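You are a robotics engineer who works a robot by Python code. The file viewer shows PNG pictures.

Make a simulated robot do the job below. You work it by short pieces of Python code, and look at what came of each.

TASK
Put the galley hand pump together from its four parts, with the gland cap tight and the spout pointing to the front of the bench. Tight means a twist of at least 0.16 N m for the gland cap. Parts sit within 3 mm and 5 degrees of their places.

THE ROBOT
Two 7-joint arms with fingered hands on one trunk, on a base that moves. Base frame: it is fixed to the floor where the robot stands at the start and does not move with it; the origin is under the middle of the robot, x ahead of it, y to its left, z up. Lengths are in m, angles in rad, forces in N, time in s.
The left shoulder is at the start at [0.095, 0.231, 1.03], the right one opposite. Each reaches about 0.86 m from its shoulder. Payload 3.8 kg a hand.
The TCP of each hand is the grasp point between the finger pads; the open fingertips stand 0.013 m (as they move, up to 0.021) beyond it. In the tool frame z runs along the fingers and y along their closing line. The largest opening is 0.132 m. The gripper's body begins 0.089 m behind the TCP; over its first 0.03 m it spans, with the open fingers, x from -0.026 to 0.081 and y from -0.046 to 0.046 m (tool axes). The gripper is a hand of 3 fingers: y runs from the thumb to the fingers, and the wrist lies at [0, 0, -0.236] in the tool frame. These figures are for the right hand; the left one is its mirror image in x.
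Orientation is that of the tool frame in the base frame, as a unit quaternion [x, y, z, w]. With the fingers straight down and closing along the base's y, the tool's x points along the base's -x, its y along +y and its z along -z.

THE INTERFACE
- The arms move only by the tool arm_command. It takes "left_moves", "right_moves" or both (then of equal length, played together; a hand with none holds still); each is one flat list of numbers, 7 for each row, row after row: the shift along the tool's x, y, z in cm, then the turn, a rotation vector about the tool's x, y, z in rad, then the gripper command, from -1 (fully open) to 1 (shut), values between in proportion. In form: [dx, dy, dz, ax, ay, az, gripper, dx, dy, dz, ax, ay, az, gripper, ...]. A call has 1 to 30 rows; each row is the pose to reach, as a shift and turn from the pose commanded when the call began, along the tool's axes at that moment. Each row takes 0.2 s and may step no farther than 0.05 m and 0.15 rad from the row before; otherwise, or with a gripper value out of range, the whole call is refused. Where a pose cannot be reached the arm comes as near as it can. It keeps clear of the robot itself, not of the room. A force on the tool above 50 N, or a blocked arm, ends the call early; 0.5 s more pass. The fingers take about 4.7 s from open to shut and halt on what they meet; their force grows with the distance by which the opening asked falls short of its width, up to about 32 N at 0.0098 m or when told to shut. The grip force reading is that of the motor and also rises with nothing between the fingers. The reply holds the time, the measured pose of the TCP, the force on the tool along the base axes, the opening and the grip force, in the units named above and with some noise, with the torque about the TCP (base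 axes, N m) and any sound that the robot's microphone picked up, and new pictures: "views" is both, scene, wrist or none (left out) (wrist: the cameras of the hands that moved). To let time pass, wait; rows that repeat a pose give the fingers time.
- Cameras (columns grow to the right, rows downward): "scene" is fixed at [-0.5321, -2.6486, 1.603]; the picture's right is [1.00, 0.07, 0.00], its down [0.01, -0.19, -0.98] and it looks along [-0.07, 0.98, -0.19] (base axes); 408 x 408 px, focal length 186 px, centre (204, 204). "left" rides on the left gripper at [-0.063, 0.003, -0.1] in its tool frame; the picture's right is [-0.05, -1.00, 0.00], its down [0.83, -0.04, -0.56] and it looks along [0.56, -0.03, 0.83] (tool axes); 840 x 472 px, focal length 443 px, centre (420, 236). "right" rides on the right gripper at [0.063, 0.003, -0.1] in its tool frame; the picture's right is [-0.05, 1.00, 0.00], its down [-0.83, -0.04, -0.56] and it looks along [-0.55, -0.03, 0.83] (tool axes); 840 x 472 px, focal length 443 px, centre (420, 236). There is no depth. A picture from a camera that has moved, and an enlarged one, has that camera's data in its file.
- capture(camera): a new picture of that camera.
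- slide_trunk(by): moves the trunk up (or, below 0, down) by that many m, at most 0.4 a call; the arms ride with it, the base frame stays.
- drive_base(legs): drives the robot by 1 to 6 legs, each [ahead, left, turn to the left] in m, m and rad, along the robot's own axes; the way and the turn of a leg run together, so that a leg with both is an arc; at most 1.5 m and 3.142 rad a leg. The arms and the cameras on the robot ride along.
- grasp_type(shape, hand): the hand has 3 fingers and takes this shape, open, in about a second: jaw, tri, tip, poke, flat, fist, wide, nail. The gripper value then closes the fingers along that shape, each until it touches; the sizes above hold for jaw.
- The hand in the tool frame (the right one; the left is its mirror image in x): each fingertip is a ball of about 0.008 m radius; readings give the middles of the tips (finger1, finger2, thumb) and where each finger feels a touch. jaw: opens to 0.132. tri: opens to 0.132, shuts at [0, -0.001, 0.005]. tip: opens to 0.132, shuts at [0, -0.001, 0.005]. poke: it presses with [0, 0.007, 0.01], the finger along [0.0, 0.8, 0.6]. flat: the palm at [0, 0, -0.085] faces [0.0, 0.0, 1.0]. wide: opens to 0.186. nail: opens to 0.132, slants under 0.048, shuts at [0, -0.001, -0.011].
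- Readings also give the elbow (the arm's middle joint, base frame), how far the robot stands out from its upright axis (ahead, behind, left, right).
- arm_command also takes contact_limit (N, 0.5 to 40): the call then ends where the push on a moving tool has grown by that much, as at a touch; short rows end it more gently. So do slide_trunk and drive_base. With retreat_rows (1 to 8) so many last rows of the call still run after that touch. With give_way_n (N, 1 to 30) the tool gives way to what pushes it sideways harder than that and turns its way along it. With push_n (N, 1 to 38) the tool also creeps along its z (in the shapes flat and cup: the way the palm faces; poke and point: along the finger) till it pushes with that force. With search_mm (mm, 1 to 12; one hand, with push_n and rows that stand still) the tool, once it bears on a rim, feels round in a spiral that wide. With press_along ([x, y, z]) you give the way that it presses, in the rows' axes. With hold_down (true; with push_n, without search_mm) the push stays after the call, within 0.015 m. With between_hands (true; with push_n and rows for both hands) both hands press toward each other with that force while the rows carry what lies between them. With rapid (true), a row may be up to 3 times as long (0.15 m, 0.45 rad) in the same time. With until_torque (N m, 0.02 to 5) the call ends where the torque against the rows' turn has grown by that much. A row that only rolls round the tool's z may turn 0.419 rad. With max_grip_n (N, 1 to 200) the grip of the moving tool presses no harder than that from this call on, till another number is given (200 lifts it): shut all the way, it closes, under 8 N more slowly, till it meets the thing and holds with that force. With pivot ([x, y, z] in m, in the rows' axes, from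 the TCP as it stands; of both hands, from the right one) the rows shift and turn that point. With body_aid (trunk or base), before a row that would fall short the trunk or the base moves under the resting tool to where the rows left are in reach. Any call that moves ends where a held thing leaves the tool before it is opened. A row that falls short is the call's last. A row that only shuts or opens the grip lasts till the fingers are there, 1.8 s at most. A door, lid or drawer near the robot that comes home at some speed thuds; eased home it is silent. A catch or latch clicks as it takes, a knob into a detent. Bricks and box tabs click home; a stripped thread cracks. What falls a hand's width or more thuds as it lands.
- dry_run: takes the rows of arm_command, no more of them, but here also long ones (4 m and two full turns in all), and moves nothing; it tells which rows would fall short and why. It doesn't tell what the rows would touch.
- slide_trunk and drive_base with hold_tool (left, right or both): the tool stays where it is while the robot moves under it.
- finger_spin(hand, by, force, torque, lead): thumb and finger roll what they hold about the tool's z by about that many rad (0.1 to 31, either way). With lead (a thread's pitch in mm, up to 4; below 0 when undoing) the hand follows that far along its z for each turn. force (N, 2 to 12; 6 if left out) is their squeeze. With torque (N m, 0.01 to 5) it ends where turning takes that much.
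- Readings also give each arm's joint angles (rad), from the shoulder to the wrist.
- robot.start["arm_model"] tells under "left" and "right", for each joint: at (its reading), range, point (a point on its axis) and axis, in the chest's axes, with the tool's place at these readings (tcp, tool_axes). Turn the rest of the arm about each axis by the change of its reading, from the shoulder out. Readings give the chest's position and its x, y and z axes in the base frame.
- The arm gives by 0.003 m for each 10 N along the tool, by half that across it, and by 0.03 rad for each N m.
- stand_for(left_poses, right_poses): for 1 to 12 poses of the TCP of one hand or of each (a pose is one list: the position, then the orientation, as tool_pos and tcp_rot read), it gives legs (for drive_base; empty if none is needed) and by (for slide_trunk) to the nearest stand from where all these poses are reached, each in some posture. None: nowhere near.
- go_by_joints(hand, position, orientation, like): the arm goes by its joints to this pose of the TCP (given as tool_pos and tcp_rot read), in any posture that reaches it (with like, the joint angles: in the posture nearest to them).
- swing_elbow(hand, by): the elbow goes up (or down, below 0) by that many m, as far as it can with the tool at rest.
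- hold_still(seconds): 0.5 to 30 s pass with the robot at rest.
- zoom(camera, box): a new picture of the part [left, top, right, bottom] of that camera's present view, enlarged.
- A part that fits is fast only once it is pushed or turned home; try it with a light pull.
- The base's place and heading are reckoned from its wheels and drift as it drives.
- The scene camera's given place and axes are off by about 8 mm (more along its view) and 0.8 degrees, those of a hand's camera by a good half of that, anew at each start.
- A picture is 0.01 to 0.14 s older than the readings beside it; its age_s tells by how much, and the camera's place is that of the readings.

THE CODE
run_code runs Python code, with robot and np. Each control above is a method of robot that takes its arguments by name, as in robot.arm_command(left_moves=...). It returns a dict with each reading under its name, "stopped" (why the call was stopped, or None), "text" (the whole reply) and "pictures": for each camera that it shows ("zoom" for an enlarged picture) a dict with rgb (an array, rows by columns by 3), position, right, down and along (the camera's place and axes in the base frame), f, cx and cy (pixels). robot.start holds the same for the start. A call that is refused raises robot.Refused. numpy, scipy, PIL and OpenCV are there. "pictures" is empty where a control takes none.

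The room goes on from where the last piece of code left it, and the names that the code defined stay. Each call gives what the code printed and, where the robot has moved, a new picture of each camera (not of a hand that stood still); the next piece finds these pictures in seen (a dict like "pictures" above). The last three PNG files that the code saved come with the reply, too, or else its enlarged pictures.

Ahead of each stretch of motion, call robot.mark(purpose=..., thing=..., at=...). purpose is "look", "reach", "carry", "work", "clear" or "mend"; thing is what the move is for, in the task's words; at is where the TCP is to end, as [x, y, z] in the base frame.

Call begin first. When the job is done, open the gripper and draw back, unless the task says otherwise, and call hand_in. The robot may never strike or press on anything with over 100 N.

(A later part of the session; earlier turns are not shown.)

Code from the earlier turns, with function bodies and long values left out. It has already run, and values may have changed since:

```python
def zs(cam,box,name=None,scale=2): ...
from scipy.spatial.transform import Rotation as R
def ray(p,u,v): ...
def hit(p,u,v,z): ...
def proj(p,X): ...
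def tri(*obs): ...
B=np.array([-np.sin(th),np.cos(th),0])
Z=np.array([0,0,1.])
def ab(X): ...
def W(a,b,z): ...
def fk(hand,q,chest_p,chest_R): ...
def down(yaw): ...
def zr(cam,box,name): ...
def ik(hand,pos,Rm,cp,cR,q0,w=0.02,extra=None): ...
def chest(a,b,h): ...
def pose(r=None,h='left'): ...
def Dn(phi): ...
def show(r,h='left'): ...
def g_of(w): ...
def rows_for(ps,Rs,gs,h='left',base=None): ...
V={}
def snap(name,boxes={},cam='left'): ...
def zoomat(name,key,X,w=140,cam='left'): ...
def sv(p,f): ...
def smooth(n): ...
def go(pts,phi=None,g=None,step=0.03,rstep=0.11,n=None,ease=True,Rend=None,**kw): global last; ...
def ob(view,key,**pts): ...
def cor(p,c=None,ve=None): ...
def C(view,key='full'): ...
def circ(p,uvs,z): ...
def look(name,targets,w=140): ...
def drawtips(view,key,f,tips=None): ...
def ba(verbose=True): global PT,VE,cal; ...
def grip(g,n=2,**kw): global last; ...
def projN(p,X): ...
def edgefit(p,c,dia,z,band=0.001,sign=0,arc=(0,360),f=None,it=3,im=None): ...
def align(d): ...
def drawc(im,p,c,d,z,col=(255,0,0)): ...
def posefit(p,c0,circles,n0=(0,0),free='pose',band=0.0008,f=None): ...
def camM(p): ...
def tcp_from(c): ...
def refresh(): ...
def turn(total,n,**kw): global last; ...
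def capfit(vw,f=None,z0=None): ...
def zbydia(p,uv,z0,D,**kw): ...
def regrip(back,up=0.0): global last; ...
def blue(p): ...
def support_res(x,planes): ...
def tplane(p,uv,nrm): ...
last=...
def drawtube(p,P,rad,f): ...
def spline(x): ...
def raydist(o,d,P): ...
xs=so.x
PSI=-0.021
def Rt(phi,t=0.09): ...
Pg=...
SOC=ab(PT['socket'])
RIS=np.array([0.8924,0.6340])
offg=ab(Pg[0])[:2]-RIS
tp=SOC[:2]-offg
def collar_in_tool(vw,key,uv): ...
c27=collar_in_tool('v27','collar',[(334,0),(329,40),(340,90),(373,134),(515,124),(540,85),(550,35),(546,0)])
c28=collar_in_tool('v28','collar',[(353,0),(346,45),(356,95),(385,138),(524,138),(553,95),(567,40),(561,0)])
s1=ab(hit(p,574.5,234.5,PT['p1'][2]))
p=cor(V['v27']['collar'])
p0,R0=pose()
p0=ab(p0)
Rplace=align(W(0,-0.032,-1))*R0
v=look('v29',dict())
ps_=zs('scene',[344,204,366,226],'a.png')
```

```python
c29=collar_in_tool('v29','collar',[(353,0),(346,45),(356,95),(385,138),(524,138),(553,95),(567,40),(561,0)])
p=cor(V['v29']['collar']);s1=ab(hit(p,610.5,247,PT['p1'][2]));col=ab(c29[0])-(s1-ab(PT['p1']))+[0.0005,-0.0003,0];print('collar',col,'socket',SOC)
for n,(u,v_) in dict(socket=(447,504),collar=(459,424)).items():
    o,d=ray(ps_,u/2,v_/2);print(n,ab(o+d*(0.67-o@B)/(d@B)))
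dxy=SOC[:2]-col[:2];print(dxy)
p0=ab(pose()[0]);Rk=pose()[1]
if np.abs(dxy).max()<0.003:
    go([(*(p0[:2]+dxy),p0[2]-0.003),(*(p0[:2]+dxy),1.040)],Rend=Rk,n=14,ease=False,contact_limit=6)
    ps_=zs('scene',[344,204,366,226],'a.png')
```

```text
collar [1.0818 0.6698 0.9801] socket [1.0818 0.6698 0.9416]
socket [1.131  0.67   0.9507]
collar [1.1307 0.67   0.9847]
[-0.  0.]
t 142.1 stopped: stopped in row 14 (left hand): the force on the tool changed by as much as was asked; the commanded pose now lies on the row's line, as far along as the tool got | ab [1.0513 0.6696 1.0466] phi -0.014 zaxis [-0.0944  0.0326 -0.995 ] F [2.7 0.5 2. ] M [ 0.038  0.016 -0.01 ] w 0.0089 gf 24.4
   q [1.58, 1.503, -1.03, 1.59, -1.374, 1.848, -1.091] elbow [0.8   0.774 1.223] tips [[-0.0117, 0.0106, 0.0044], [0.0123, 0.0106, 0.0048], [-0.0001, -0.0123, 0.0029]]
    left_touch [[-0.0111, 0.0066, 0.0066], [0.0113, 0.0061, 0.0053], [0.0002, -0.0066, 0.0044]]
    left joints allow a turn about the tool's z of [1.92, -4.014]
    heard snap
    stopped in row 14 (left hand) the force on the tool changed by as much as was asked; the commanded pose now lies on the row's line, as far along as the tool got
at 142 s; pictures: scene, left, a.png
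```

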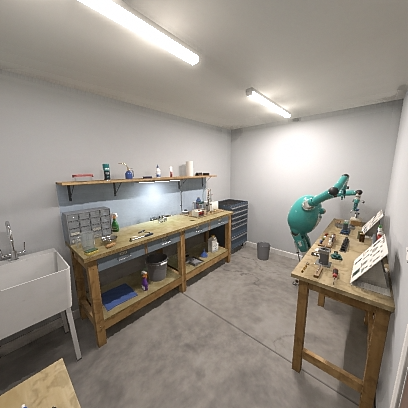

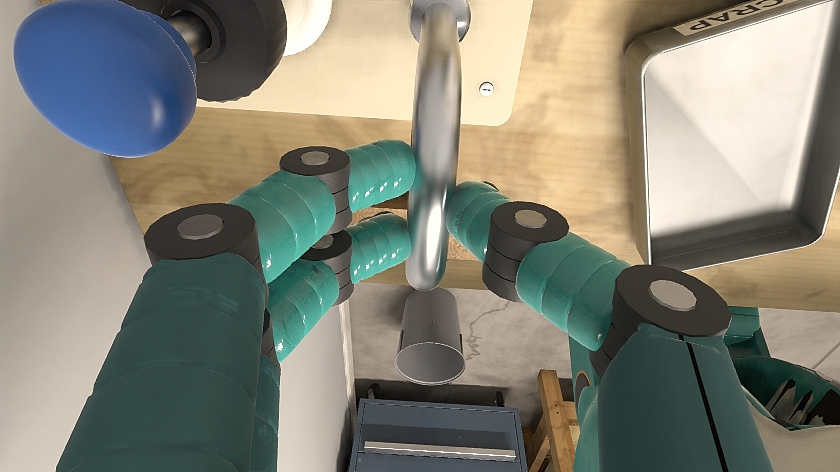

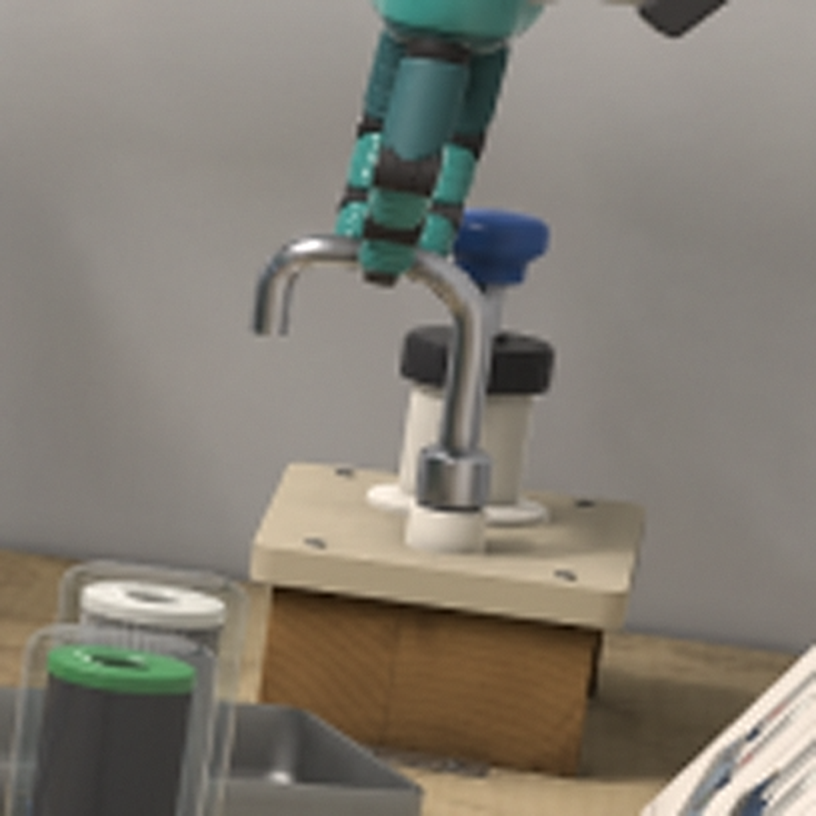

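```python
p0=ab(pose()[0]);Rk=pose()[1]
robot.mark(purpose='work',thing='spout',at=list(W(*p0)))
last=robot.arm_command(left_moves=rows_for([W(p0[0]+0.0003,p0[1],p0[2]+d) for d in [0.0006,0.0012,0.0018,0.0024,0.0024,0.0024,0.0024]],[Rk]*7,[1.0]*7),contact_limit=8);show(last)
ps_=zs('scene',[344,204,366,226],'a.png')
```

```text
t 143.6 stopped: None | ab [1.0513 0.6697 1.047 ] phi -0.014 zaxis [-0.0944  0.0326 -0.995 ] F [ 3.3 -0.6 -2.4] M [-0.012 -0.034  0.03 ] w 0.0086 gf 23.9
   q [1.581, 1.504, -1.028, 1.59, -1.372, 1.85, -1.091] elbow [0.801 0.777 1.224] tips [[-0.0117, 0.0106, 0.0044], [0.0123, 0.0106, 0.0048], [-0.0001, -0.0123, 0.0029]]
    left_mean force [3.15, -2.71, -2.81]
    left_touch [[-0.0105, 0.0066, 0.006], [0.0103, 0.0054, 0.0063], [0.0003, -0.0068, 0.0041]]
    right_mean force [-0.03, 0.18, 0.11]
    left joints allow a turn about the tool's z of [1.92, -4.014]
at 144 s; pictures: scene, a.png
```

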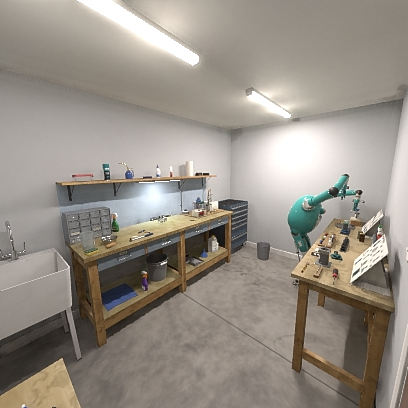

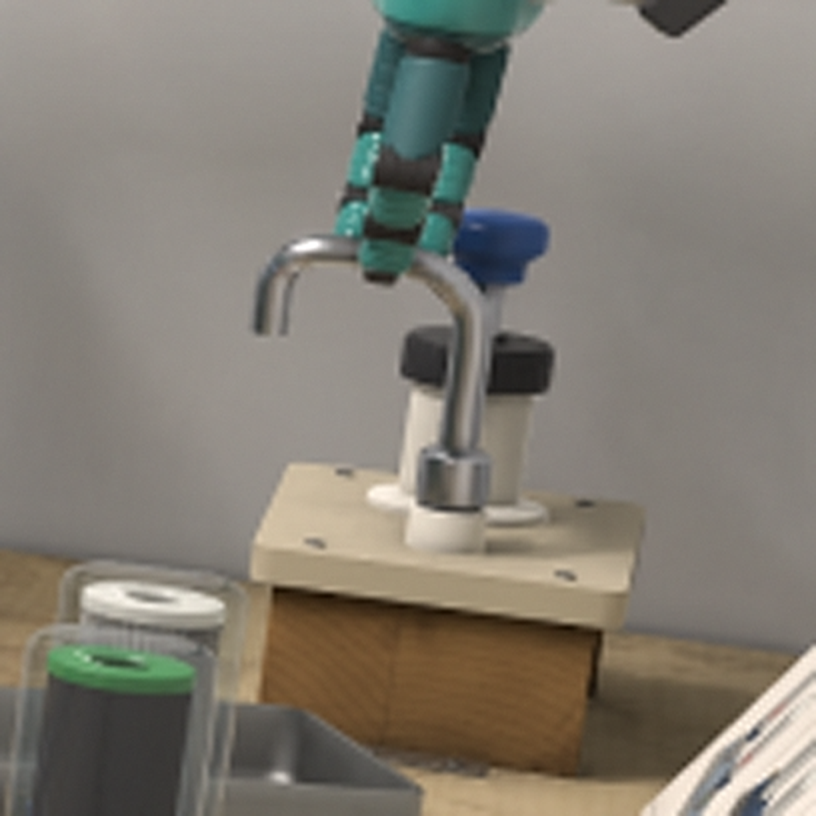

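```python
robot.mark(purpose='clear',thing='spout',at=list(W(1.08,0.62,1.17)))
grip(g_of(0.027),2)
v=look('v30',dict());v['spout']=robot.zoom(camera='left',box=[160,0,720,315])['pictures']['zoom'];sv(v['spout'],'a.png')
x2=xs.copy();x2[:3]=[SOC[0],SOC[1],np.pi-0.0196]
p=cor(v['spout']);drawtube(p,spline(x2)+Z*0.0848,xs[8],'b.png');print(proj(p,PT['p1']))
```

```text
t 145.8 stopped: None | ab [1.0514 0.6695 1.0466] phi -0.014 zaxis [-0.0944  0.0326 -0.995 ] F [ 0.5  0.7 -0.3] M [-0.006  0.008  0.02 ] w 0.0267 gf 0.1
   q [1.58, 1.501, -1.028, 1.588, -1.374, 1.85, -1.091] elbow [0.804 0.775 1.222] tips [[-0.0124, 0.0218, 0.006], [0.0121, 0.0208, 0.005], [-0.0002, -0.0222, 0.0038]]
    left_mean force [0.18, -0.3, 0.25]
    right_mean force [-0.1, 0.18, 0.12]
    left joints allow a turn about the tool's z of [1.92, -4.014]
[484.6008 141.6783]
at 146 s; pictures: scene, left, a.png, b.png
```

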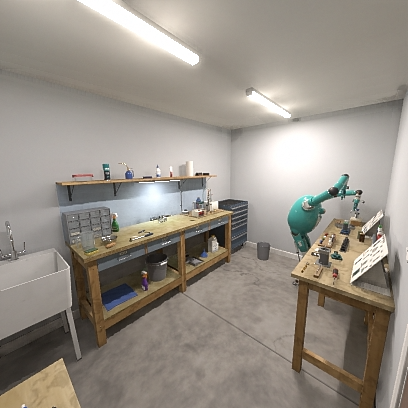

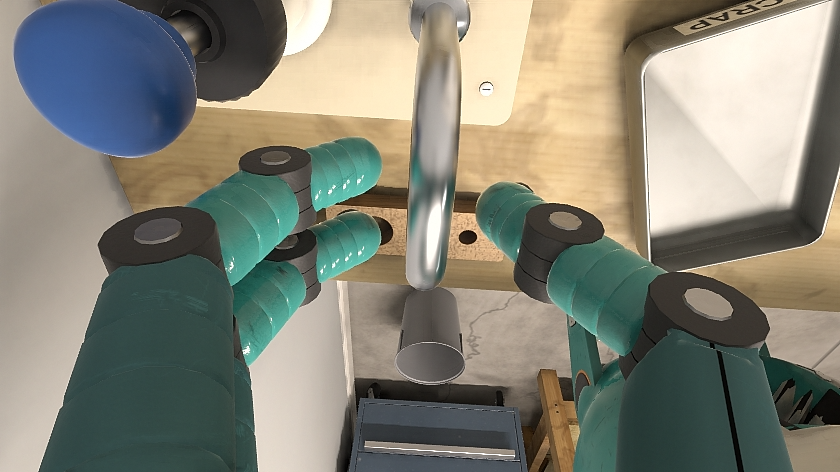

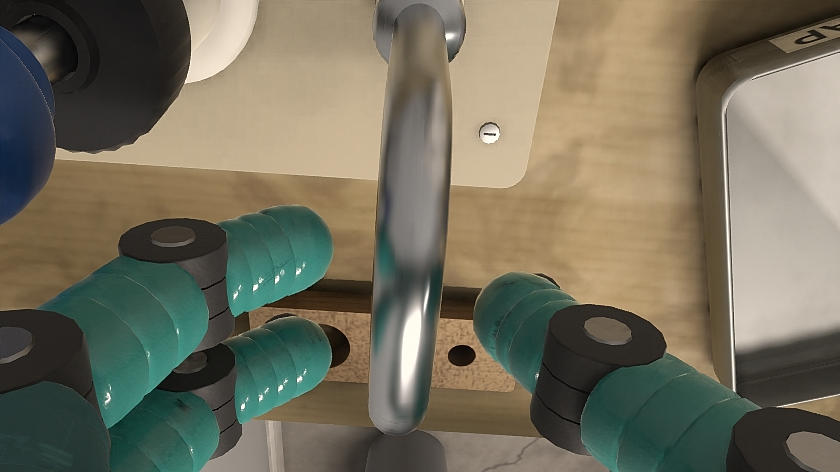

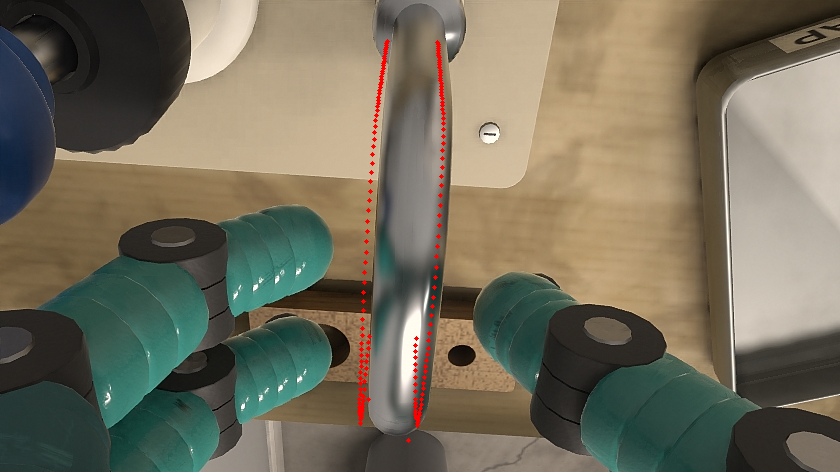

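```python
robot.mark(purpose='clear',thing='spout',at=list(W(1.04,0.56,1.22)))
go([(1.053,0.669,1.13),(1.04,0.56,1.22)],phi=0.0,g=-1.0,n=18)
ps_=zs('scene',[344,204,366,226],'a.png');zs('scene',[325,205,375,255],'b.png')
for n,(u,v_) in dict(knob=(494,235),cap=(477,360)).items():
    o,d=ray(ps_,u/2,v_/2);print(n,ab(o+d*(0.748-o@B)/(d@B)))
```

```text
t 149.8 stopped: None | ab [1.0395 0.5611 1.2215] phi 0.002 zaxis [-0.0019 -0.0006 -1.    ] F [-0.5  0.5  0.2] M [-0.004 -0.028  0.   ] w 0.132 gf 0.0
   q [2.34, 1.37, -1.477, 1.499, -1.077, 1.951, -0.867] elbow [0.817 0.715 1.336] tips [[-0.0126, 0.0744, 0.006], [0.0116, 0.0736, 0.0063], [0.0006, -0.0749, 0.0047]]
    left joints allow a turn about the tool's z of [2.094, -4.014]
knob [1.1317 0.748  1.0513]
cap [1.1328 0.748  0.9975]
at 150 s; pictures: scene, left, a.png, b.png
```

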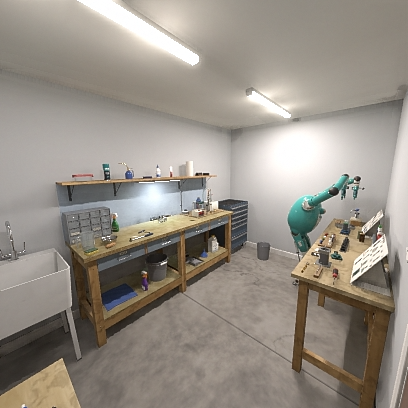

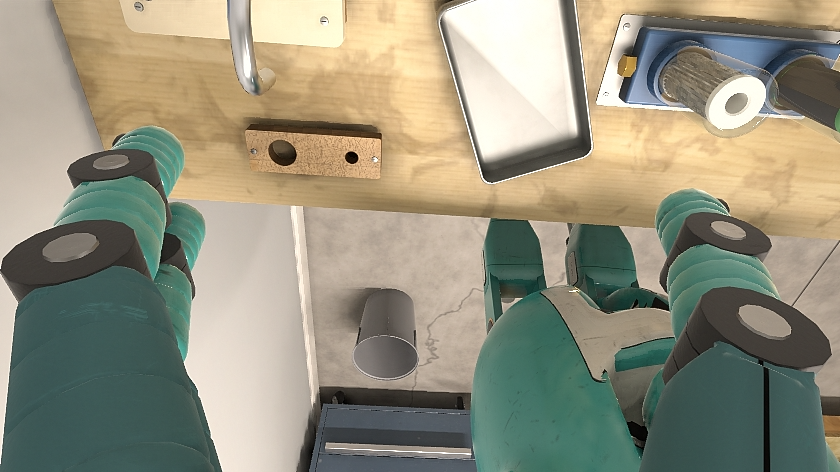

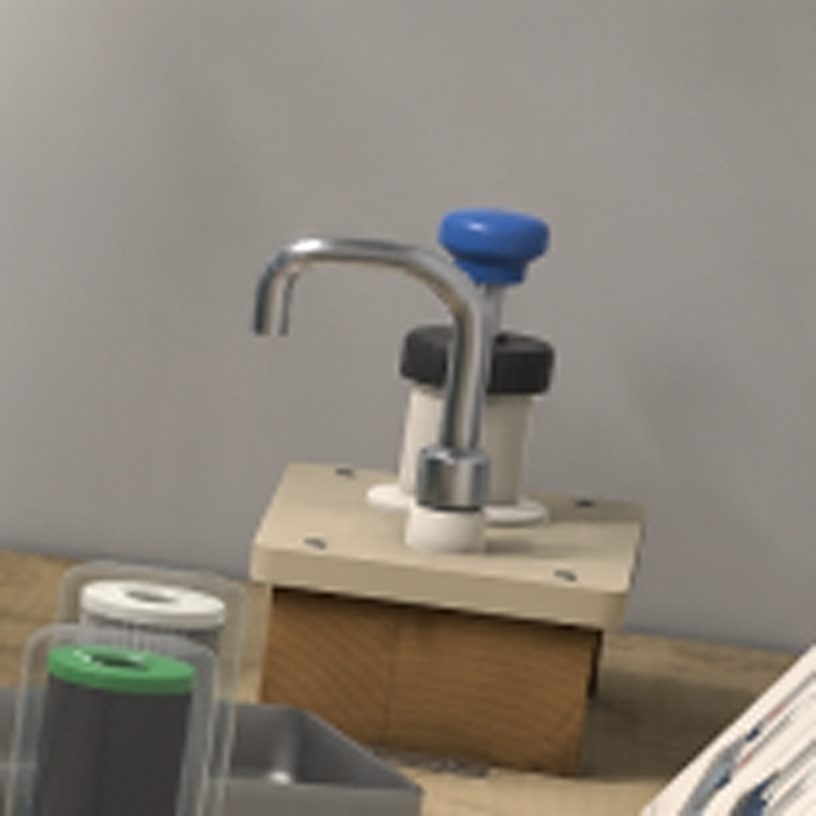

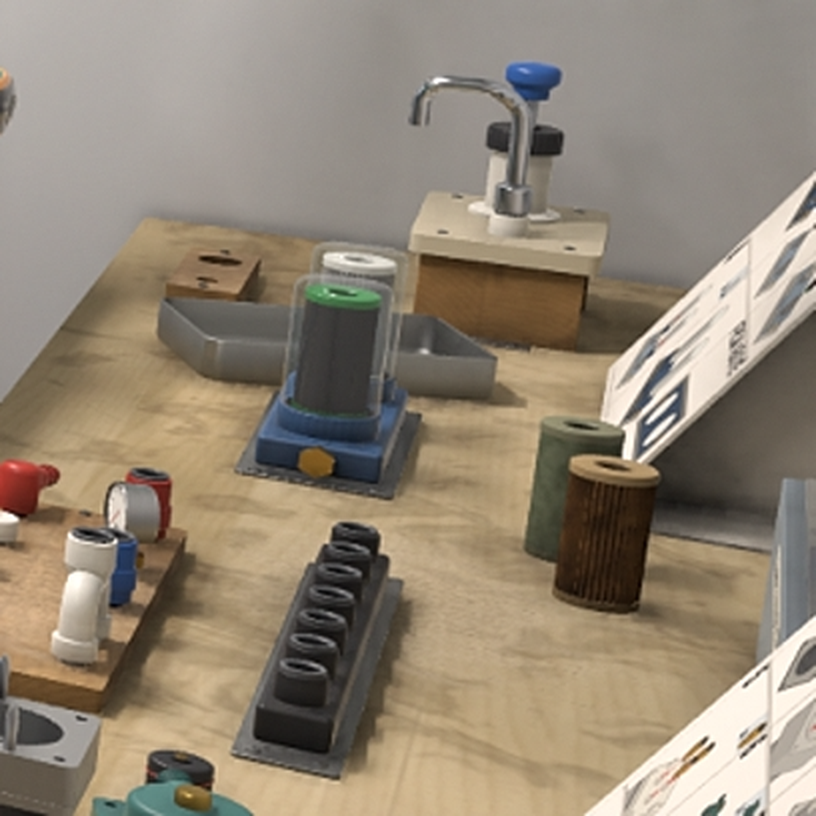

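Request:
hand_in()

```text
Handed in.
```

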